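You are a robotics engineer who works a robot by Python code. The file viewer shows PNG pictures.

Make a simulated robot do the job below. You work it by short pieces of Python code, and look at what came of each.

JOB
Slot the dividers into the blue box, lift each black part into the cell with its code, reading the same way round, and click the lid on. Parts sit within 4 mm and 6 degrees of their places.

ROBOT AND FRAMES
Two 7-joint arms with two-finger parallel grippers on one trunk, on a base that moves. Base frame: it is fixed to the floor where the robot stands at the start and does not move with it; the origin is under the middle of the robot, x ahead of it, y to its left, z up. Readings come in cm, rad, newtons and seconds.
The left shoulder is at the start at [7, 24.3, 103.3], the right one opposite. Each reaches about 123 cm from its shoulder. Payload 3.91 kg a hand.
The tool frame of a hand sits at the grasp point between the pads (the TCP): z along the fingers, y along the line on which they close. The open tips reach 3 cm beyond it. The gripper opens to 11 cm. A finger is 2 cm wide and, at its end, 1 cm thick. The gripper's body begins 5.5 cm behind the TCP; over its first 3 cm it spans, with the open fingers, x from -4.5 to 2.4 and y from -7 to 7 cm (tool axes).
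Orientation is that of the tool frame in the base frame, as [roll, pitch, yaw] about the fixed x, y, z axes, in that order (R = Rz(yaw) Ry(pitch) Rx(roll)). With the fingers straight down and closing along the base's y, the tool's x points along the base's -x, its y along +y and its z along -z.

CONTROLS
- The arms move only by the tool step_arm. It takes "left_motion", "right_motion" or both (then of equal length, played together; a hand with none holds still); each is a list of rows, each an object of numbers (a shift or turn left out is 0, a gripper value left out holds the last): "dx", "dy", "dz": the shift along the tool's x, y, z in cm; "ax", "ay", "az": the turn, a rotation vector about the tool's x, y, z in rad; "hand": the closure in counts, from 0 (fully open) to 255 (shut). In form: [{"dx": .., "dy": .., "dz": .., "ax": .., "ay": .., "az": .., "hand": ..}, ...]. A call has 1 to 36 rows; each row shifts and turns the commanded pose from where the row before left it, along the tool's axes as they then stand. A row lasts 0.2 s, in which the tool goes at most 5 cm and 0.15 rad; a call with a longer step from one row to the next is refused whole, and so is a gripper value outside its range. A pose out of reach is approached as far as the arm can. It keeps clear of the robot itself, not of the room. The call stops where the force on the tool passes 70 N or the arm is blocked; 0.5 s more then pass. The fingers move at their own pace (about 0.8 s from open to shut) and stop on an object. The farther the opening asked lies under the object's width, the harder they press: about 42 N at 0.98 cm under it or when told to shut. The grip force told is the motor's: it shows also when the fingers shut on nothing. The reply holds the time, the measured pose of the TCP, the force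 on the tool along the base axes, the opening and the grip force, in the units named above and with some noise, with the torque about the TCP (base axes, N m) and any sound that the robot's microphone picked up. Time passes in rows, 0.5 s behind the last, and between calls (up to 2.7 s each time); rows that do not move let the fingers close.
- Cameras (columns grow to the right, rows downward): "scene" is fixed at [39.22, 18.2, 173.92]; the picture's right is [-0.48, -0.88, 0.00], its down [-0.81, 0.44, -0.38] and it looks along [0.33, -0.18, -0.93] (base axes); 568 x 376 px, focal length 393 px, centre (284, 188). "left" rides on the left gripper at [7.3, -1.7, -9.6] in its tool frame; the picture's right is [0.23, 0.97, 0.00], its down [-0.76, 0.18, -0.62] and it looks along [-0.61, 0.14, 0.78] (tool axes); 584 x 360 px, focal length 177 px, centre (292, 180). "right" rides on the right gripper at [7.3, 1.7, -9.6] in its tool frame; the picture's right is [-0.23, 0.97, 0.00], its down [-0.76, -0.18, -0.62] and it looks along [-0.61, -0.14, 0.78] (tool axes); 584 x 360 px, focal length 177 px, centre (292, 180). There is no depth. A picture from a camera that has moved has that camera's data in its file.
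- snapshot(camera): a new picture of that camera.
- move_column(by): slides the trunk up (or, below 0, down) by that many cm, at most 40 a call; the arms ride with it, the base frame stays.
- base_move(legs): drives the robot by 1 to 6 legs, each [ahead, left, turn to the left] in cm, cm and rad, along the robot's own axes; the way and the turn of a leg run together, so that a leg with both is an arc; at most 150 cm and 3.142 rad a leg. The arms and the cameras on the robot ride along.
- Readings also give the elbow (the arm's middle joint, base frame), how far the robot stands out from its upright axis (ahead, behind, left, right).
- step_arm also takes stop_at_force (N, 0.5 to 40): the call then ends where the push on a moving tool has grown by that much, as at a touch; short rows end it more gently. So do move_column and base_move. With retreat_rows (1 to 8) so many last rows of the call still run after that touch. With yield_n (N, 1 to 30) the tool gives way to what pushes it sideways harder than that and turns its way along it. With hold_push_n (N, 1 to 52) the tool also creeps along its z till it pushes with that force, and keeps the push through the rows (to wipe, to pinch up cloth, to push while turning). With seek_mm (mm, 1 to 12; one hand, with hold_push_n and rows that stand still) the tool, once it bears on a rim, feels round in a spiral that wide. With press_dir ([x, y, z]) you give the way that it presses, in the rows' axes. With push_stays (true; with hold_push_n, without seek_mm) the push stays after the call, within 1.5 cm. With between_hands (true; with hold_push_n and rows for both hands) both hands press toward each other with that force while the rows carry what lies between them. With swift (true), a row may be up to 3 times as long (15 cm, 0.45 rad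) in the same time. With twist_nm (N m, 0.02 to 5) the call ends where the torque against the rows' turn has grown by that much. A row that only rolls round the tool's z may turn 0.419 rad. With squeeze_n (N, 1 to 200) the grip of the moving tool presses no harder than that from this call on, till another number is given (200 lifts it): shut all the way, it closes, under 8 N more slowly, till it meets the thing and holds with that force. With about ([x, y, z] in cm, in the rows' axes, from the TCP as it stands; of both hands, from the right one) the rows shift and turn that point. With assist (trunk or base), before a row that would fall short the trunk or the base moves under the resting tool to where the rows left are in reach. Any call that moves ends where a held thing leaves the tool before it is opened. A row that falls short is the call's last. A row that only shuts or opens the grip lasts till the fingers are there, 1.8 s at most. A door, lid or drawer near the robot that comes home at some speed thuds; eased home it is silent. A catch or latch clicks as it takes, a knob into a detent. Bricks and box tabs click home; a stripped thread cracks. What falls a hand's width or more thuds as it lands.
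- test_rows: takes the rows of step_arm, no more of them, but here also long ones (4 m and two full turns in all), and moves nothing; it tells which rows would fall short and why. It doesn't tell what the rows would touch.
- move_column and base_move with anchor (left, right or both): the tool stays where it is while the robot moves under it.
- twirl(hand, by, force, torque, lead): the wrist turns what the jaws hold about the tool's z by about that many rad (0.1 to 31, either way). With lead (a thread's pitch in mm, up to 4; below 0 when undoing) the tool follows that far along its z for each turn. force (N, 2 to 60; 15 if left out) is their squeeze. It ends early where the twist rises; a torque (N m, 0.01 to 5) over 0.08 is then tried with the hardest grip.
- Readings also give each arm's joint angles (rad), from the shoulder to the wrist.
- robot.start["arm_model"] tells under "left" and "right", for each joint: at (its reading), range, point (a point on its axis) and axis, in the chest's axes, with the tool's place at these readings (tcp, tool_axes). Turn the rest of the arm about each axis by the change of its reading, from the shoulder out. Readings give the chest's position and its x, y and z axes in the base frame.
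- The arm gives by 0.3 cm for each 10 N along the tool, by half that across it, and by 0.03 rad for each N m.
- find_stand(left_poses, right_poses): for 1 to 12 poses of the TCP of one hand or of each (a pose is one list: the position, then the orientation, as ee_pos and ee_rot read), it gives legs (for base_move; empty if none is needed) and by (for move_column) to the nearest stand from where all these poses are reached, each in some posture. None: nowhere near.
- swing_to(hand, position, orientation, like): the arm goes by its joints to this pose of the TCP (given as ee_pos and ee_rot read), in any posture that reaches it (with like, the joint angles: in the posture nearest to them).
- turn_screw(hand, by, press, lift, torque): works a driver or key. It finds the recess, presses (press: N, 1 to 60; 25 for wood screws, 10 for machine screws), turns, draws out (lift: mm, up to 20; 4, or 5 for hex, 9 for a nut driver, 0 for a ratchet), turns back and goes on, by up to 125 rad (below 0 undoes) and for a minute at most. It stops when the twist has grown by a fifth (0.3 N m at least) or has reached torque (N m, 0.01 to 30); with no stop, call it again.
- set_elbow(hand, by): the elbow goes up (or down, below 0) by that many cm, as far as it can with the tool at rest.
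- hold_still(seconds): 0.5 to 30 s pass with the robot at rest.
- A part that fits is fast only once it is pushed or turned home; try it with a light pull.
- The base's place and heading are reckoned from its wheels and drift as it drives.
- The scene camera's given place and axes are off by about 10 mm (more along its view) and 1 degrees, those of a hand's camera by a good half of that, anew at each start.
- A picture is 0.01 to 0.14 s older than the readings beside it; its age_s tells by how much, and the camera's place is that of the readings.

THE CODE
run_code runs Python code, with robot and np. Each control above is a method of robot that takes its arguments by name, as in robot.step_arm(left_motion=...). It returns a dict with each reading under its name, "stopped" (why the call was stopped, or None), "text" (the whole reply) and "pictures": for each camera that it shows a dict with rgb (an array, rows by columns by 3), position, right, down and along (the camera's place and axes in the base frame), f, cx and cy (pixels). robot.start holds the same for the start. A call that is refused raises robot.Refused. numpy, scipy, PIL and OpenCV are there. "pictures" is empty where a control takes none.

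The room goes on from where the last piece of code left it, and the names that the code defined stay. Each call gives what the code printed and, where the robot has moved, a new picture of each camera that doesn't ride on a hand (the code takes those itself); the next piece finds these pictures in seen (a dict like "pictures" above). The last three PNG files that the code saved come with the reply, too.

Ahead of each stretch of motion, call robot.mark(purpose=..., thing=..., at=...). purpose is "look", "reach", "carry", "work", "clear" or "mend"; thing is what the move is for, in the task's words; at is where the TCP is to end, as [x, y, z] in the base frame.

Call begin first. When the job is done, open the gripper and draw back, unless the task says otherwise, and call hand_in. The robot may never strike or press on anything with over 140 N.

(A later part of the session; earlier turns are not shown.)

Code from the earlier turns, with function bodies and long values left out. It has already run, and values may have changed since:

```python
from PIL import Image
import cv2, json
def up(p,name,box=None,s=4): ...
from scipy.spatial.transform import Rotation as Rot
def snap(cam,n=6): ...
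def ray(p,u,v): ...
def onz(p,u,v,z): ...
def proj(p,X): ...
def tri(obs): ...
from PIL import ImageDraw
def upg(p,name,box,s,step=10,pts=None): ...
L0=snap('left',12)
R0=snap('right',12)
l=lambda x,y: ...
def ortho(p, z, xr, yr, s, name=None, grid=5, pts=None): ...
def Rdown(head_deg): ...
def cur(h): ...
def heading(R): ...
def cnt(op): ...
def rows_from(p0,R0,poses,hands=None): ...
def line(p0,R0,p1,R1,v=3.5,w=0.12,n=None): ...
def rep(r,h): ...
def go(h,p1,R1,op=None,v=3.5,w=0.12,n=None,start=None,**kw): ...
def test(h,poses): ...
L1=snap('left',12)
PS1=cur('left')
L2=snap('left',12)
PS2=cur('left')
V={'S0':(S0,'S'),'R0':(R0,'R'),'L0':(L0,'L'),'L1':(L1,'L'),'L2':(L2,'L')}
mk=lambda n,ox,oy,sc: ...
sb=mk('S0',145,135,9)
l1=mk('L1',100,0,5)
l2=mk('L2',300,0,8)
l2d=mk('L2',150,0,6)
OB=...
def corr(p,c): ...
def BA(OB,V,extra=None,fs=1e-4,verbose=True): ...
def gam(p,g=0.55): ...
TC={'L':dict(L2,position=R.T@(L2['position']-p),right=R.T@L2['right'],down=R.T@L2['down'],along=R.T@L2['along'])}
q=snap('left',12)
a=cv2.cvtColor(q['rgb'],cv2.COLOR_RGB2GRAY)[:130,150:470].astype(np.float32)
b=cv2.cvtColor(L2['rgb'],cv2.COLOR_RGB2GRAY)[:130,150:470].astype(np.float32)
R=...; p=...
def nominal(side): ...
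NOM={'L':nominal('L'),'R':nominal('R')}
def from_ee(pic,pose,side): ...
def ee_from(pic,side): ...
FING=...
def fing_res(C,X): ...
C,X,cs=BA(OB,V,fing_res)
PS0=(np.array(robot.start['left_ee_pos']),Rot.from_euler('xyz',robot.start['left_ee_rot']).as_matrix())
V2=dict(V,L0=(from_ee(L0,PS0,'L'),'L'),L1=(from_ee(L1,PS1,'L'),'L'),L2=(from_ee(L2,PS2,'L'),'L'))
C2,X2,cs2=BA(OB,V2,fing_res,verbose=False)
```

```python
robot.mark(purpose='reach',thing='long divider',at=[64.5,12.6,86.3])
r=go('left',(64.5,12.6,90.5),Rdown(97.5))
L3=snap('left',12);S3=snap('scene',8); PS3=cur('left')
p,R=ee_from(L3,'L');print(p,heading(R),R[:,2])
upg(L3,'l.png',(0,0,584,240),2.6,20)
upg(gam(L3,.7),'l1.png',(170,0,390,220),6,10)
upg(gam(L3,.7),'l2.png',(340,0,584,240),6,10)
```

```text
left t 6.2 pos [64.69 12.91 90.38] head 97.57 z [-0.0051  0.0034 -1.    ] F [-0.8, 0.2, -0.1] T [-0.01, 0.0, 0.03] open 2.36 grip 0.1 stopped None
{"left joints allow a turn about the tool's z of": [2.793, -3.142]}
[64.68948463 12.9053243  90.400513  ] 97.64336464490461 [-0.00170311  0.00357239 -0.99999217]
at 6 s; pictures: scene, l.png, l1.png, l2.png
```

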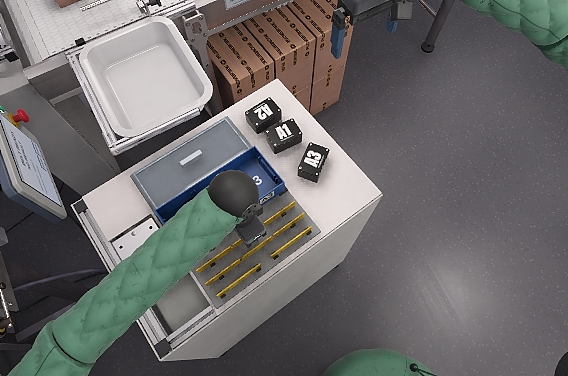

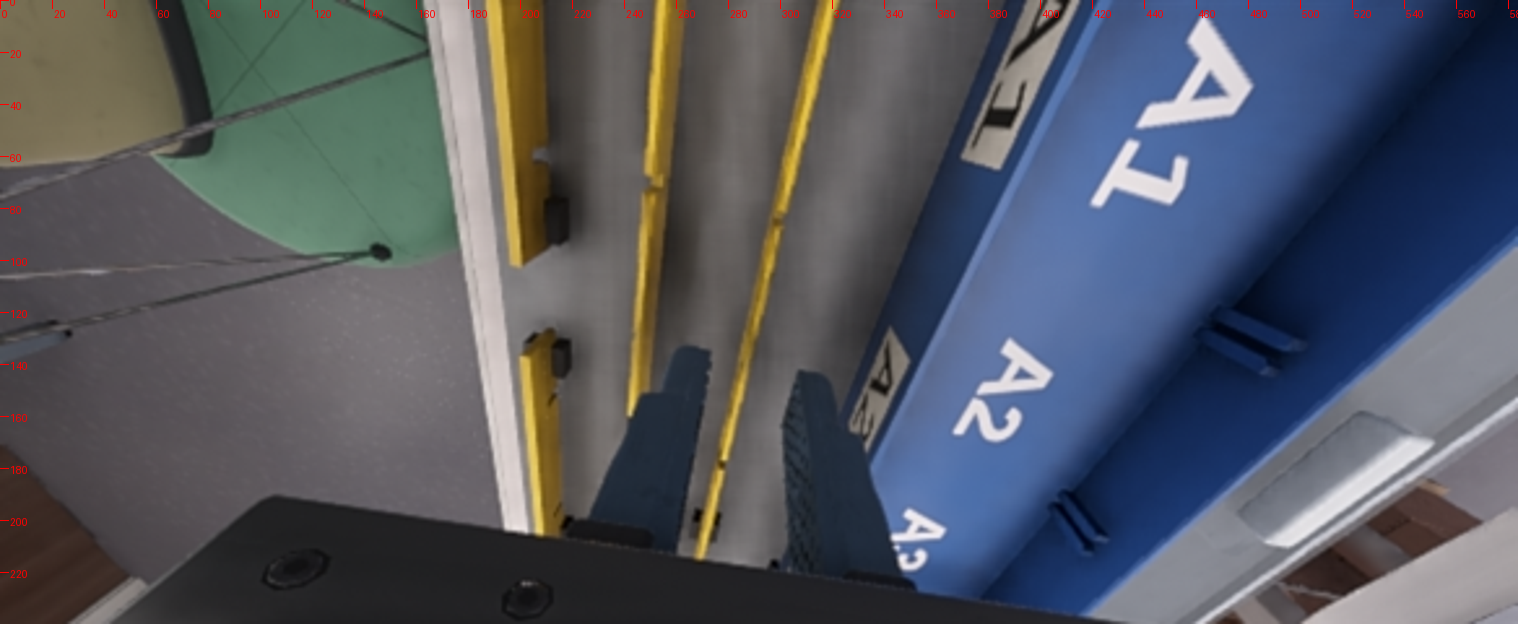

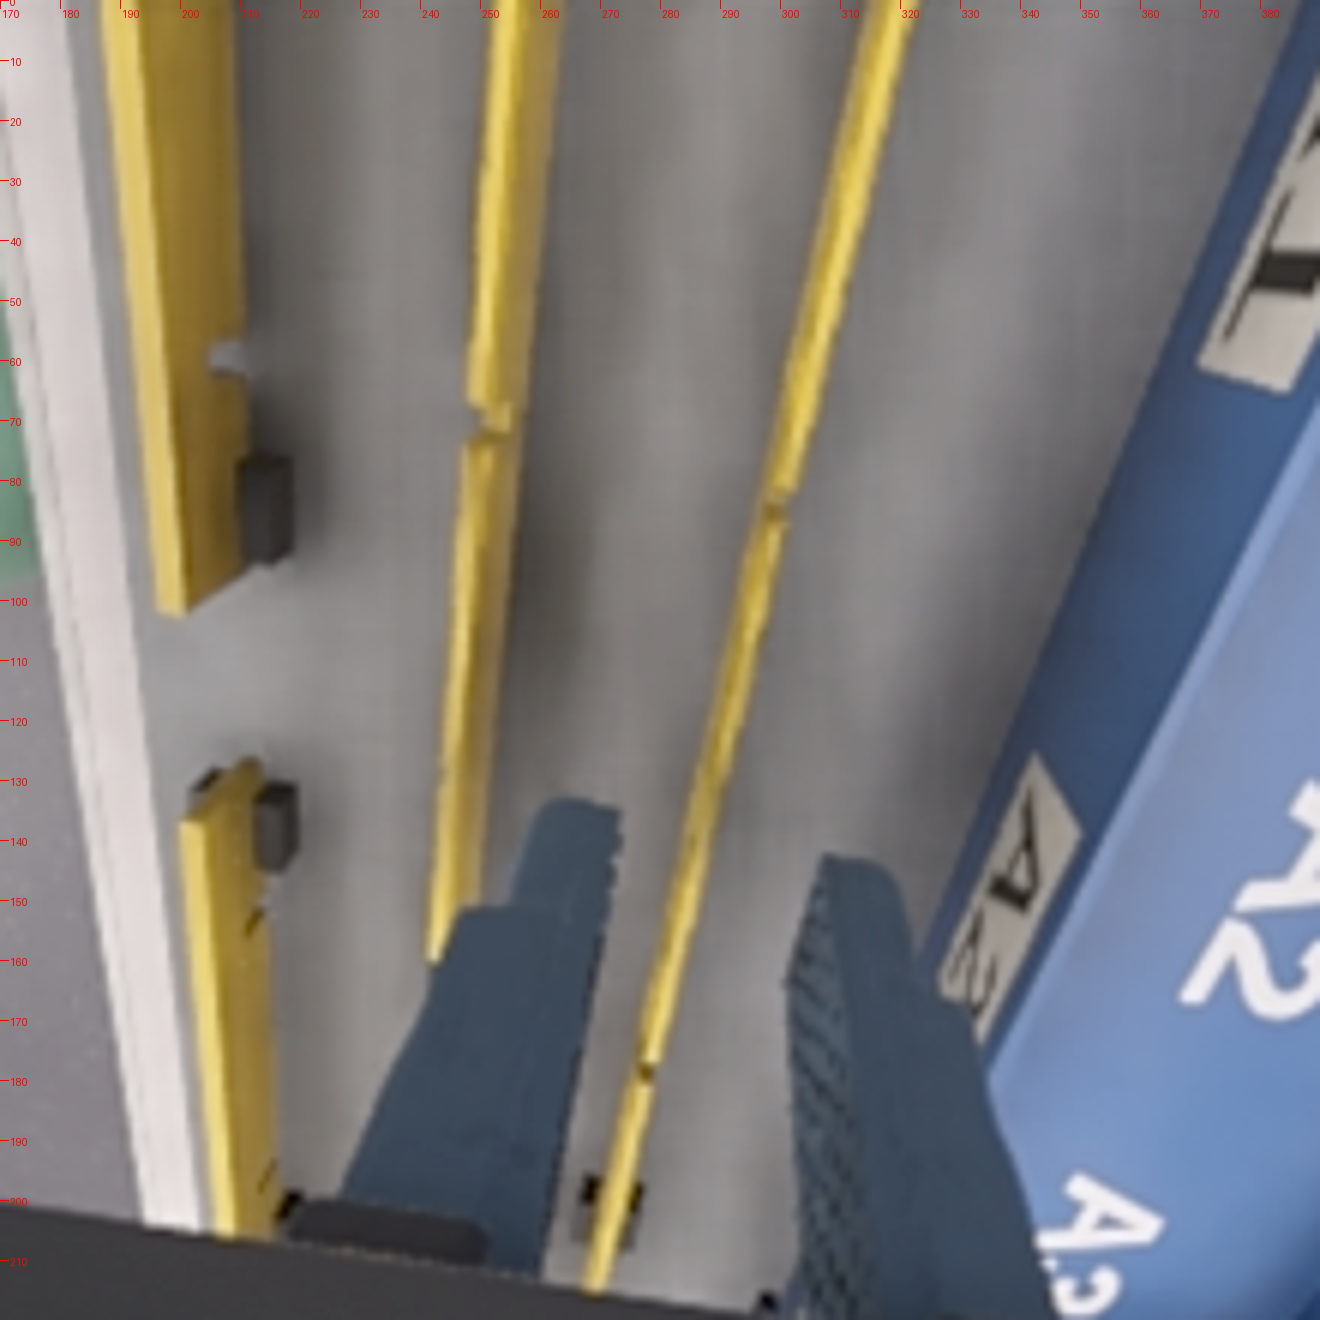

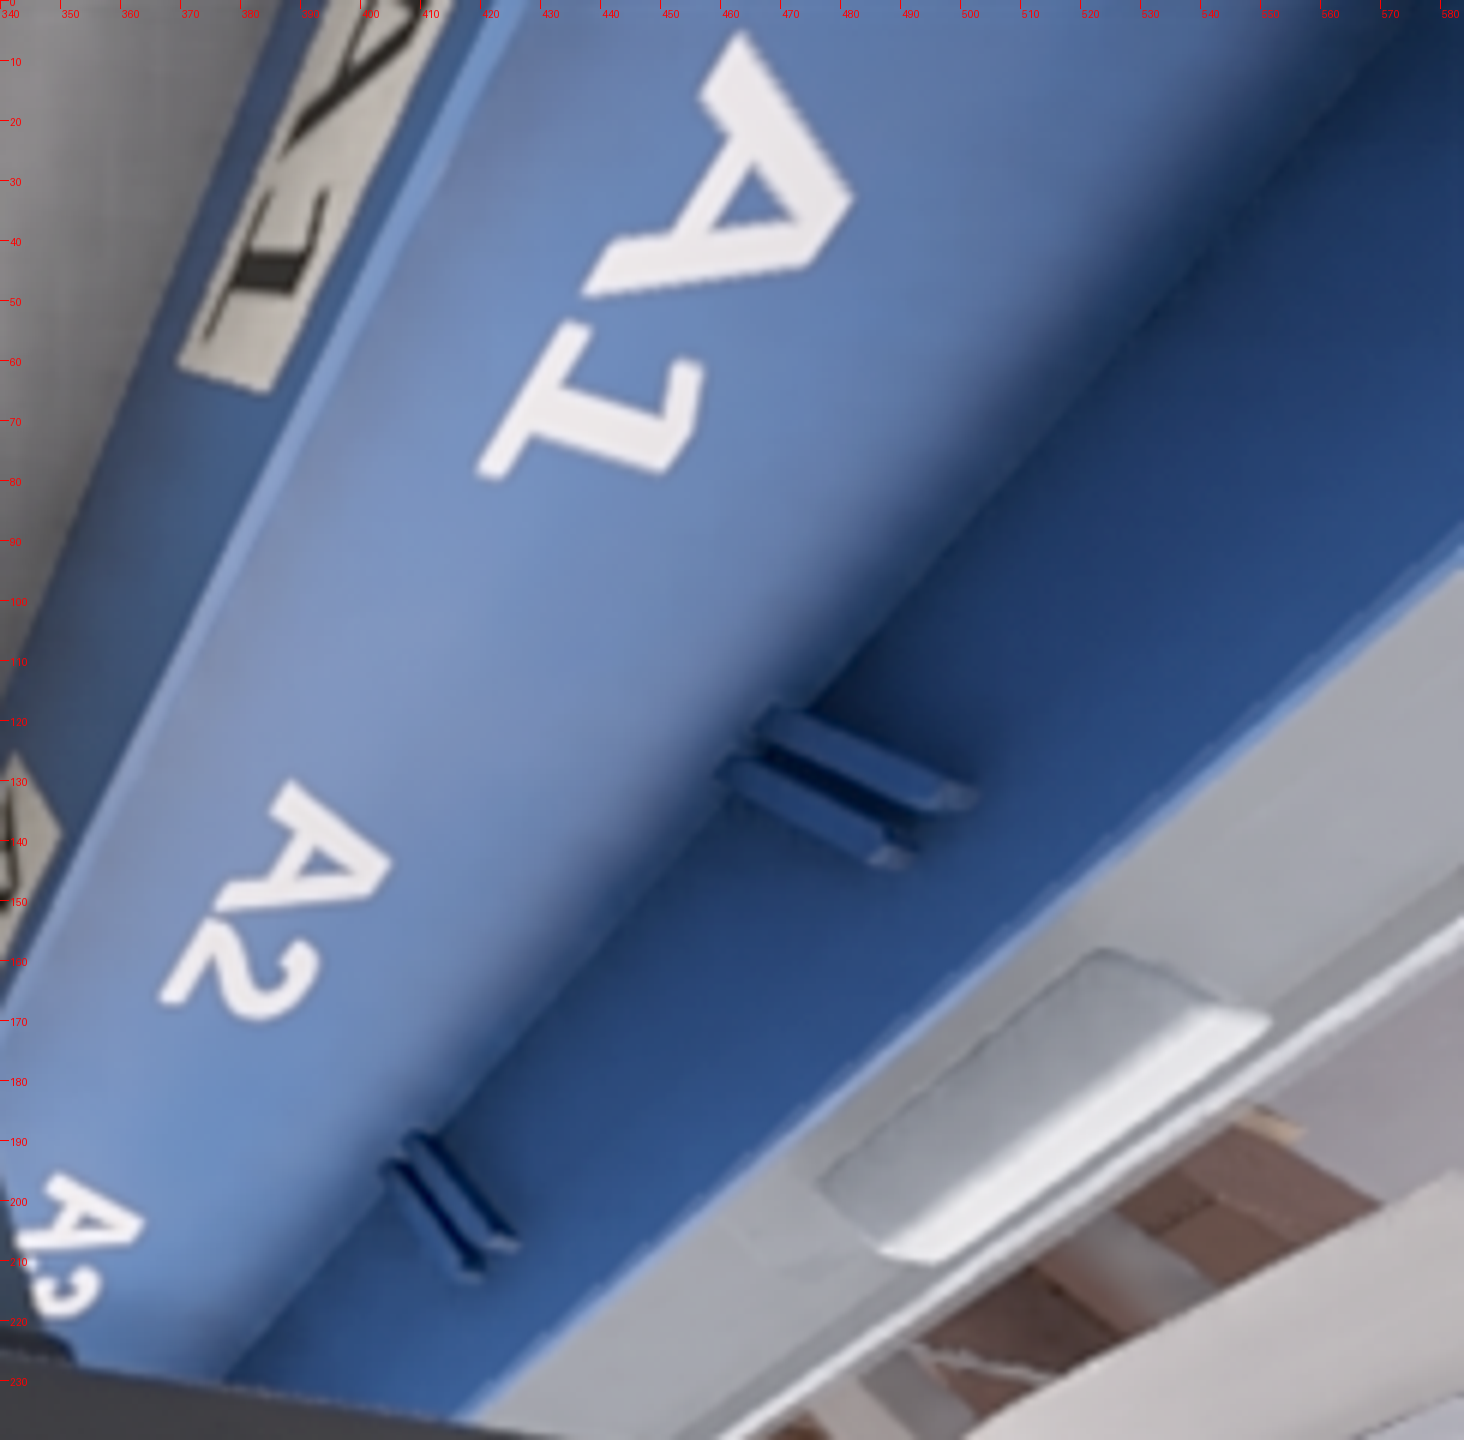

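```python
V['L3']=(L3,'L');l3=mk('L3',170,0,6);l3b=mk('L3',340,0,6)
OB['d1sl'].append(l3(778,497));OB['d1sr'].append(l3(647,1073));OB['d2sl'].append(l3(482,426));OB['sLr'].append(l3(172,616));OB['sRl'].append(l3(190,822))
OB['tA1a']=[sb(380,880),l1(903,388),l2(362,719),l3b(720,65)];OB['tA1b']=[sb(512,784),l1(785,468),l2(203,955),l3b(488,478)]
OB['tA2a'].append(l3b(281,798));OB['tA3a'].append(l3b(53,1184))
OB['hfl'].append(l3b(1272,1020));OB['hfr'].append(l3b(935,1264));OB['hnr'].append(l3b(877,1250))
OB['ribF1']=[l3b(960,797),l2d(1248,972)];OB['ribF2']=[l3b(890,856),l2d(1222,1005),l1(831,742)]
OB['boxfl']=[o for o in OB['boxfl'] if o[0]!='L0']
C,X,cs=BA(OB,V,fing_res);print(fing_res.t)
V2=dict(V,L0=(from_ee(L0,PS0,'L'),'L'),L1=(from_ee(L1,PS1,'L'),'L'),L2=(from_ee(L2,PS2,'L'),'L'),L3=(from_ee(L3,PS3,'L'),'L'))
C2,X2,cs2=BA(OB,V2,fing_res,verbose=False);print(fing_res.t)
for k in ('boxnl','boxfr','d1sl','d1sr'):print(k,X2[k])
```

```text
cost 75.02983105199391 182
S [0.3007 0.5458 1.5421 0.0084 0.011  0.016  0.    ] [0.4266 0.3811 0.2778 0.004  0.0048 0.0021 0.0001]
L [ 0.3982  0.348   0.8854  0.002  -0.0074  0.0004 -0.    ] [0.0369 0.0712 0.1126 0.0024 0.0025 0.0015 0.0001]
R [ 0.0947  0.0978 -0.8581  0.0054  0.0001 -0.012  -0.    ] [0.2584 0.3095 0.2383 0.0064 0.005  0.0035 0.0001]
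A3a [ 77.34 -11.82  85.89] [0.11 0.17 0.18] S0:0.3 R0:0.2
A3b [ 74.   -14.47  85.9 ] [0.1  0.18 0.18] S0:0.4 R0:0.3
A3c [69.68 -8.86 85.86] [0.09 0.16 0.18] S0:0.1 R0:0.1
A3d [72.99 -6.27 85.86] [0.08 0.15 0.17] S0:0.2 R0:0.2 L1:0.1
A1fl [85.87 -4.14 85.88] [0.1  0.15 0.17] S0:0.3 R0:0.1 L0:0.1
A1fr [ 85.7  -11.19  85.89] [0.13 0.18 0.18] S0:0.3 R0:0.2
A1nr [ 81.49 -11.04  85.87] [0.11 0.17 0.18] S0:0.2 R0:0.2
A1nl [81.68 -4.05 85.82] [0.11 0.15 0.18] S0:0.4 R0:0.2
A2fl [93.32 -2.29 85.82] [0.12 0.15 0.17] S0:0.3 R0:0.3 L0:0.1
A2fr [94.26 -9.21 85.87] [0.13 0.18 0.17] S0:0.3 R0:0.4 L0:0.0
A2nr [90.01 -9.76 85.85] [0.12 0.18 0.17] S0:0.1 R0:0.1 L0:0.1
A2nl [89.12 -2.9  85.81] [0.11 0.15 0.17] S0:0.2 R0:0.4 L0:0.4
boxfr [83.01  0.96 87.77] [0.09 0.13 0.16] S0:0.4 R0:0.4 L0:0.7 L1:0.8
boxnr [70.85 -0.69 87.67] [0.07 0.13 0.16] S0:0.3 R0:0.4 L1:0.1
boxfl [79.33 28.6  87.74] [0.09 0.05 0.18] S0:0.3 L1:0.3 L2:0.3
boxnl [67.24 27.14 87.7 ] [0.04 0.04 0.18] S0:0.1 L1:0.3 L2:0.2
hfl [88.95 18.81 85.6 ] [0.11 0.08 0.18] S0:0.4 L0:1.4 R0:0.8 L1:0.3 L3:0.3
hfr [89.9  12.99 85.54] [0.1  0.1  0.17] S0:0.3 L0:0.1 R0:0.0 L1:0.4 L2:0.2 L3:0.2
hnr [88.76 12.79 85.38] [0.1  0.1  0.17] S0:0.2 L0:0.8 R0:0.6 L1:0.1 L2:0.1 L3:0.4
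hnl [87.87 18.64 85.31] [0.1  0.08 0.19] S0:0.2 L0:0.4 R0:0.2 L1:0.3
hole1 [78.78 31.86 81.19] [0.08 0.05 0.21] S0:0.2 L0:0.2 L1:0.2 L2:0.0
hole2 [77.75 39.83 81.17] [0.09 0.07 0.23] S0:0.1 L0:0.3 L1:0.3
holeNR [69.42 30.67 81.21] [0.06 0.05 0.22] S0:0.3 L1:0.2 L2:0.0
screwF [79.34 35.99 81.21] [0.09 0.06 0.22] S0:0.3 L0:0.0 L1:0.3 L2:0.2
d1sl [63.98 17.13 85.33] [0.04 0.06 0.17] S0:0.3 L1:0.3 L2:0.9 L3:0.9
d1sr [65.12  8.39 85.33] [0.04 0.1  0.17] S0:0.1 L1:0.3 L2:0.1 L3:0.2
d1r [66.34 -0.79 85.28] [0.06 0.14 0.17] S0:0.2 L1:0.0 L2:0.1
d2sl [60.48 16.64 85.3 ] [0.04 0.06 0.17] S0:0.1 L2:0.3 L3:0.2
d2sr [61.57  7.93 85.31] [0.05 0.1  0.17] S0:0.2 L1:0.1 L2:0.2
d2r [62.78 -1.26 85.27] [0.06 0.14 0.17] S0:0.2 L1:0.0 L2:0.1
sLr [57.25 13.21 85.3 ] [0.05 0.08 0.17] S0:0.2 L2:0.2 L3:0.2
sRl [57.61 10.4  85.36] [0.06 0.1  0.17] S0:0.4 L2:0.3 L3:0.2
sRr [59.1  -1.09 85.27] [0.07 0.14 0.17] S0:0.2 L1:0.2 L2:0.2
tA1a [72.58 24.59 83.1 ] [0.06 0.05 0.18] S0:0.3 L1:0.4 L2:0.7 L3:0.1
tA1b [73.23 20.53 83.19] [0.07 0.06 0.19] S0:0.1 L1:0.7 L2:0.2 L3:0.2
tA2a [73.71 15.8  83.05] [0.07 0.07 0.19] S0:0.2 L1:0.2 L3:0.2
tA3a [74.76  7.13 83.22] [0.07 0.11 0.18] S0:0.1 R0:0.1 L2:0.3 L3:0.1
ribF1 [79.82 19.59 86.21] [0.14 0.06 0.19] L3:0.3 L2:0.7
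ribF2 [80.53 18.64 85.66] [0.11 0.07 0.18] L3:0.1 L2:1.0 L1:0.4
[0.93191369 3.00028    0.08309592]
cost 68.65260269009954 182
S [0.3573 0.5281 1.8261 0.008  0.0099 0.0165 0.    ] [0.4237 0.3794 0.273  0.0039 0.0048 0.0021 0.0001]
L [ 0.3639  0.3603  0.8912  0.0028 -0.0053  0.0005 -0.    ] [0.0363 0.0707 0.1122 0.0023 0.0024 0.0015 0.0001]
R [ 0.232  -0.0011 -0.8035  0.0058 -0.0001 -0.0119 -0.    ] [0.2587 0.3075 0.2365 0.0064 0.005  0.0036 0.0001]
[0.93050395 2.99547926 0.08111578]
boxnl [67.22595256 27.09102142 87.76379399]
boxfr [82.91375095  1.00162434 87.84931247]
d1sl [63.98325155 17.11328407 85.39503917]
d1sr [65.11738299  8.41407063 85.38924196]
at 6 s; pictures: none, as the robot has not moved
```

```python
BC=np.mean([X[k] for k in ('boxfr','boxnr','boxfl','boxnl')],0); 
dv=X['boxfl']+X['boxnl']-X['boxfr']-X['boxnr']; TH=np.degrees(np.arctan2(dv[1],dv[0]))-90
def B2W(u,v,z):
    a=np.radians(TH);u,v,z=np.broadcast_arrays(u,v,z);return np.stack([BC[0]+u*np.cos(a)-v*np.sin(a),BC[1]+u*np.sin(a)+v*np.cos(a),z],-1).astype(float)
def W2B(P):
    a=np.radians(TH);d=np.array(P)-[BC[0],BC[1],0];return np.stack([d[...,0]*np.cos(a)+d[...,1]*np.sin(a),-d[...,0]*np.sin(a)+d[...,1]*np.cos(a),d[...,2]],-1)
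print(BC,TH)
for k in X: print(k,W2B(X[k]).round(2),end='; ')
def orb(p,z,ur,vr,s,g=0.7,grid=1):
    H=int((ur[1]-ur[0])*s);W=int((vr[1]-vr[0])*s)
    us=ur[1]-(np.arange(H)+.5)/s; vs=vr[1]-(np.arange(W)+.5)/s
    uv=proj(p,B2W(us[:,None],vs[None,:],z).reshape(-1,3)).reshape(H,W,2).astype(np.float32)-.5
    im=Image.fromarray(cv2.remap(gam(p,g)['rgb'],uv[...,0],uv[...,1],cv2.INTER_CUBIC));d=ImageDraw.Draw(im)
    if grid:
      for u in np.arange(np.ceil(ur[0]/grid)*grid,ur[1],grid):
        y=(ur[1]-u)*s;d.line([(0,y),(6,y)],fill=(255,0,0));d.text((8,y-5),'%g'%u,fill=(255,0,0))
        for v in np.arange(np.ceil(vr[0]/grid)*grid,vr[1],grid):
            x=(vr[1]-v)*s;d.point([(x,y),(x+1,y),(x-1,y),(x,y+1),(x,y-1)],fill=(255,0,0))
      for v in np.arange(np.ceil(vr[0]/grid)*grid,vr[1],grid):
        x=(vr[1]-v)*s;d.line([(x,0),(x,6)],fill=(255,0,0));d.text((x+2,6),'%g'%v,fill=(255,0,0))
    return im
def cat(ims,name,vert=False):
    a=[np.array(i) for i in ims];Image.fromarray(np.concatenate(a,0 if vert else 1)).save(name)
cat([orb(cs[n],85.7,(-7,7),(11,15.5),80) for n in ('L0','L1','L2','S0')],'a.png')
cat([orb(cs[n],85.7,(4,7),(-7,7),100) for n in ('L0','L1','L2','L3')],'b.png',True)
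cat([orb(cs[n],87.72,(-7,7),(-15,15),45) for n in ('L1','L2')],'c.png',True)
```

```text
[75.10688065 14.00073798 87.72183262] 7.497435836290279
A3a [ -1.15 -25.89  85.89]; A3b [ -4.81 -28.08  85.9 ]; A3c [ -8.37 -21.96  85.86]; A3d [ -4.74 -19.82  85.86]; A1fl [  8.3  -19.39  85.88]; A1fr [  7.21 -26.36  85.89]; A1nr [  3.06 -25.66  85.87]; A1nl [  4.16 -18.76  85.82]; A2fl [ 15.93 -18.52  85.82]; A2fr [ 15.96 -25.51  85.87]; A2nr [ 11.67 -25.51  85.85]; A2nl [ 11.69 -18.58  85.81]; boxfr [  6.13 -13.96  87.77]; boxnr [ -6.13 -14.01  87.67]; boxfl [ 6.09 13.92 87.74]; boxnl [-6.09 14.05 87.7 ]; hfl [14.35  2.97 85.6 ]; hfr [14.53 -2.94 85.54]; hnr [13.38 -2.99 85.38]; hnl [13.26  2.93 85.31]; hole1 [ 5.98 17.23 81.19]; hole2 [ 6.   25.26 81.17]; holeNR [-3.46 17.27 81.21]; screwF [ 7.07 21.24 81.21]; d1sl [-10.62   4.55  85.33]; d1sr [-10.64  -4.26  85.33]; d1r [-10.62 -13.52  85.28]; d2sl [-14.16   4.53  85.3 ]; d2sr [-14.22  -4.25  85.31]; d2r [-14.21 -13.53  85.27]; sLr [-17.8    1.55  85.3 ]; sRl [-17.81  -1.29  85.36]; sRr [-17.84 -12.87  85.27]; tA1a [-1.12 10.82 83.1 ]; tA1b [-1.01  6.71 83.19]; tA2a [-1.15  1.97 83.05]; tA3a [-1.24 -6.76 83.22]; ribF1 [ 5.41  4.93 86.21]; ribF2 [ 5.99  3.89 85.66];
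at 6 s; pictures: a.png, b.png, c.png
```

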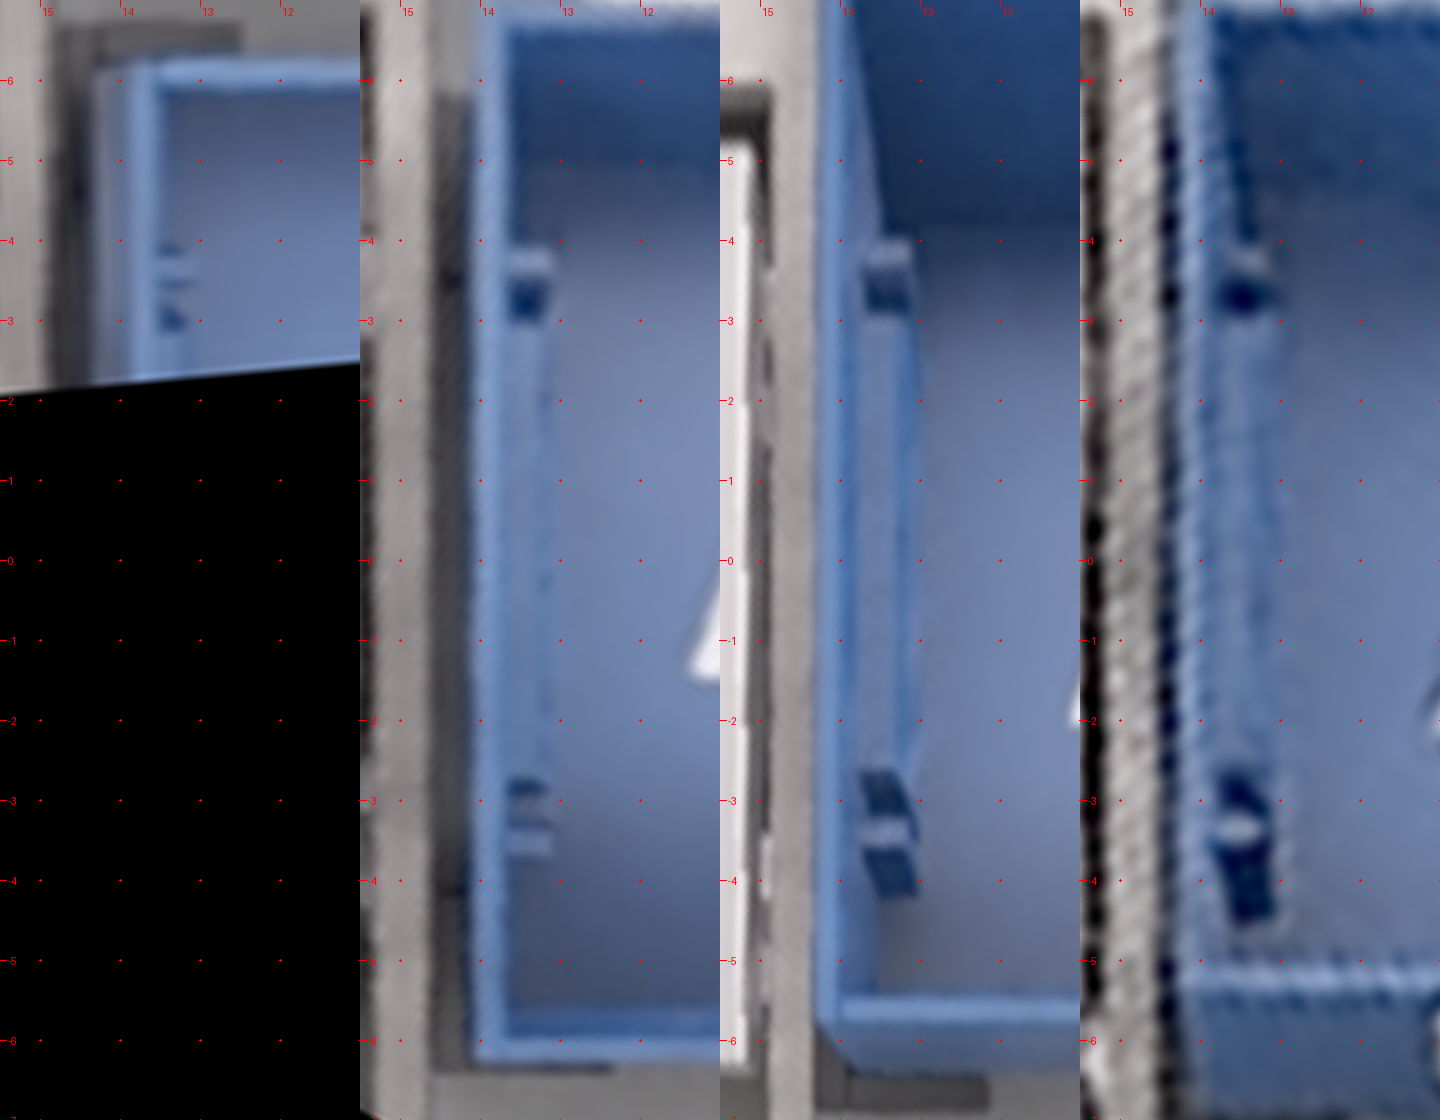

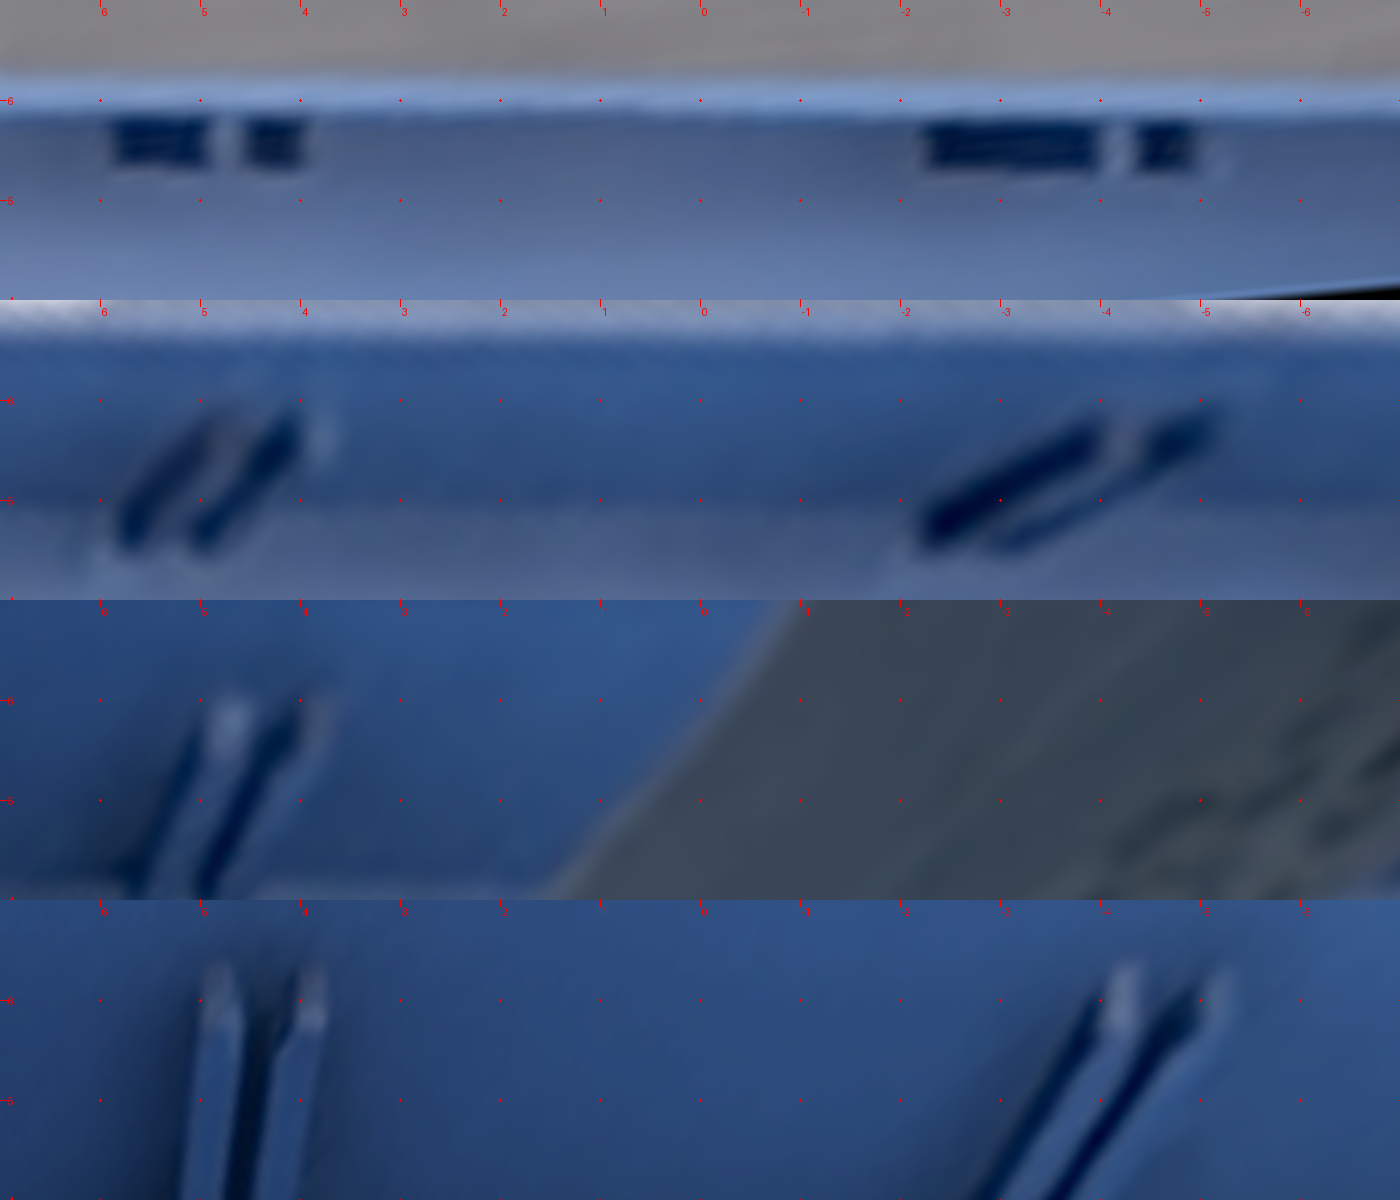

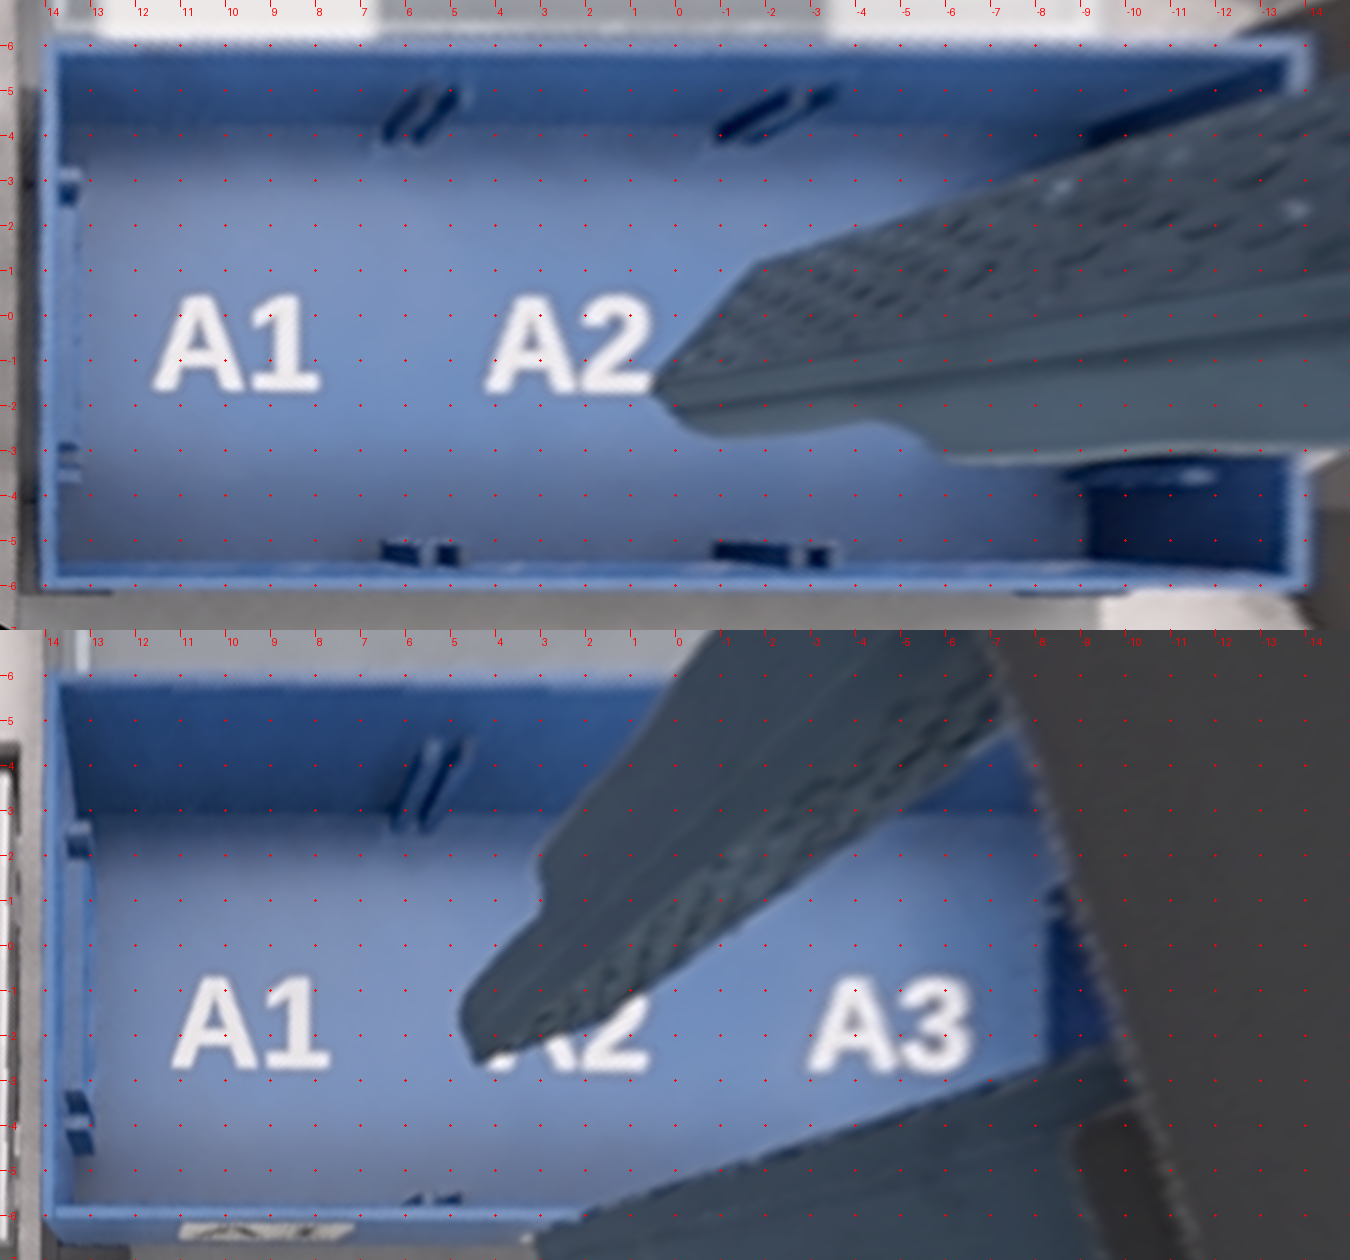

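```python
def orv(p,u,zr,vr,s,g=0.7,grid=1):
    H=int((zr[1]-zr[0])*s);W=int((vr[1]-vr[0])*s)
    zs=zr[1]-(np.arange(H)+.5)/s; vs=vr[1]-(np.arange(W)+.5)/s
    uv=proj(p,B2W(u,vs[None,:],zs[:,None]).reshape(-1,3)).reshape(H,W,2).astype(np.float32)-.5
    im=Image.fromarray(cv2.remap(gam(p,g)['rgb'],uv[...,0],uv[...,1],cv2.INTER_CUBIC));d=ImageDraw.Draw(im)
    for z in np.arange(np.ceil(zr[0]/grid)*grid,zr[1],grid):
        y=(zr[1]-z)*s;d.line([(0,y),(6,y)],fill=(255,0,0));d.text((8,y-5),'%g'%z,fill=(255,0,0))
        for v in np.arange(np.ceil(vr[0]/grid)*grid,vr[1],grid):
            x=(vr[1]-v)*s;d.point([(x,y),(x+1,y),(x-1,y),(x,y+1),(x,y-1)],fill=(255,0,0))
    for v in np.arange(np.ceil(vr[0]/grid)*grid,vr[1],grid):
        x=(vr[1]-v)*s;d.line([(x,0),(x,6)],fill=(255,0,0));d.text((x+2,6),'%g'%v,fill=(255,0,0))
    return im
cat([orv(cs['L1'],-14.05,(81.5,86.5),(-15,15),50),orv(cs['L1'],-17.65,(81.5,86.5),(-15,15),50),orv(cs['L3'],-17.65,(81.5,86.5),(-15,15),50),orv(cs['L3'],5.8,(82,88.5),(-15,15),50),orv(cs['L3'],-6.05,(82,88.5),(-15,15),50)],'a.png',True)
cat([orb(cs[n],85.33,(-19,-9.5),(-15,15),50) for n in ('S0','L1','L3')],'b.png',True)
cat([orb(cs[n],87.72,(-7,7),(-15,15),50) for n in ('S0','R0')],'c.png',True)
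```

```text
at 6 s; pictures: a.png, b.png, c.png
```

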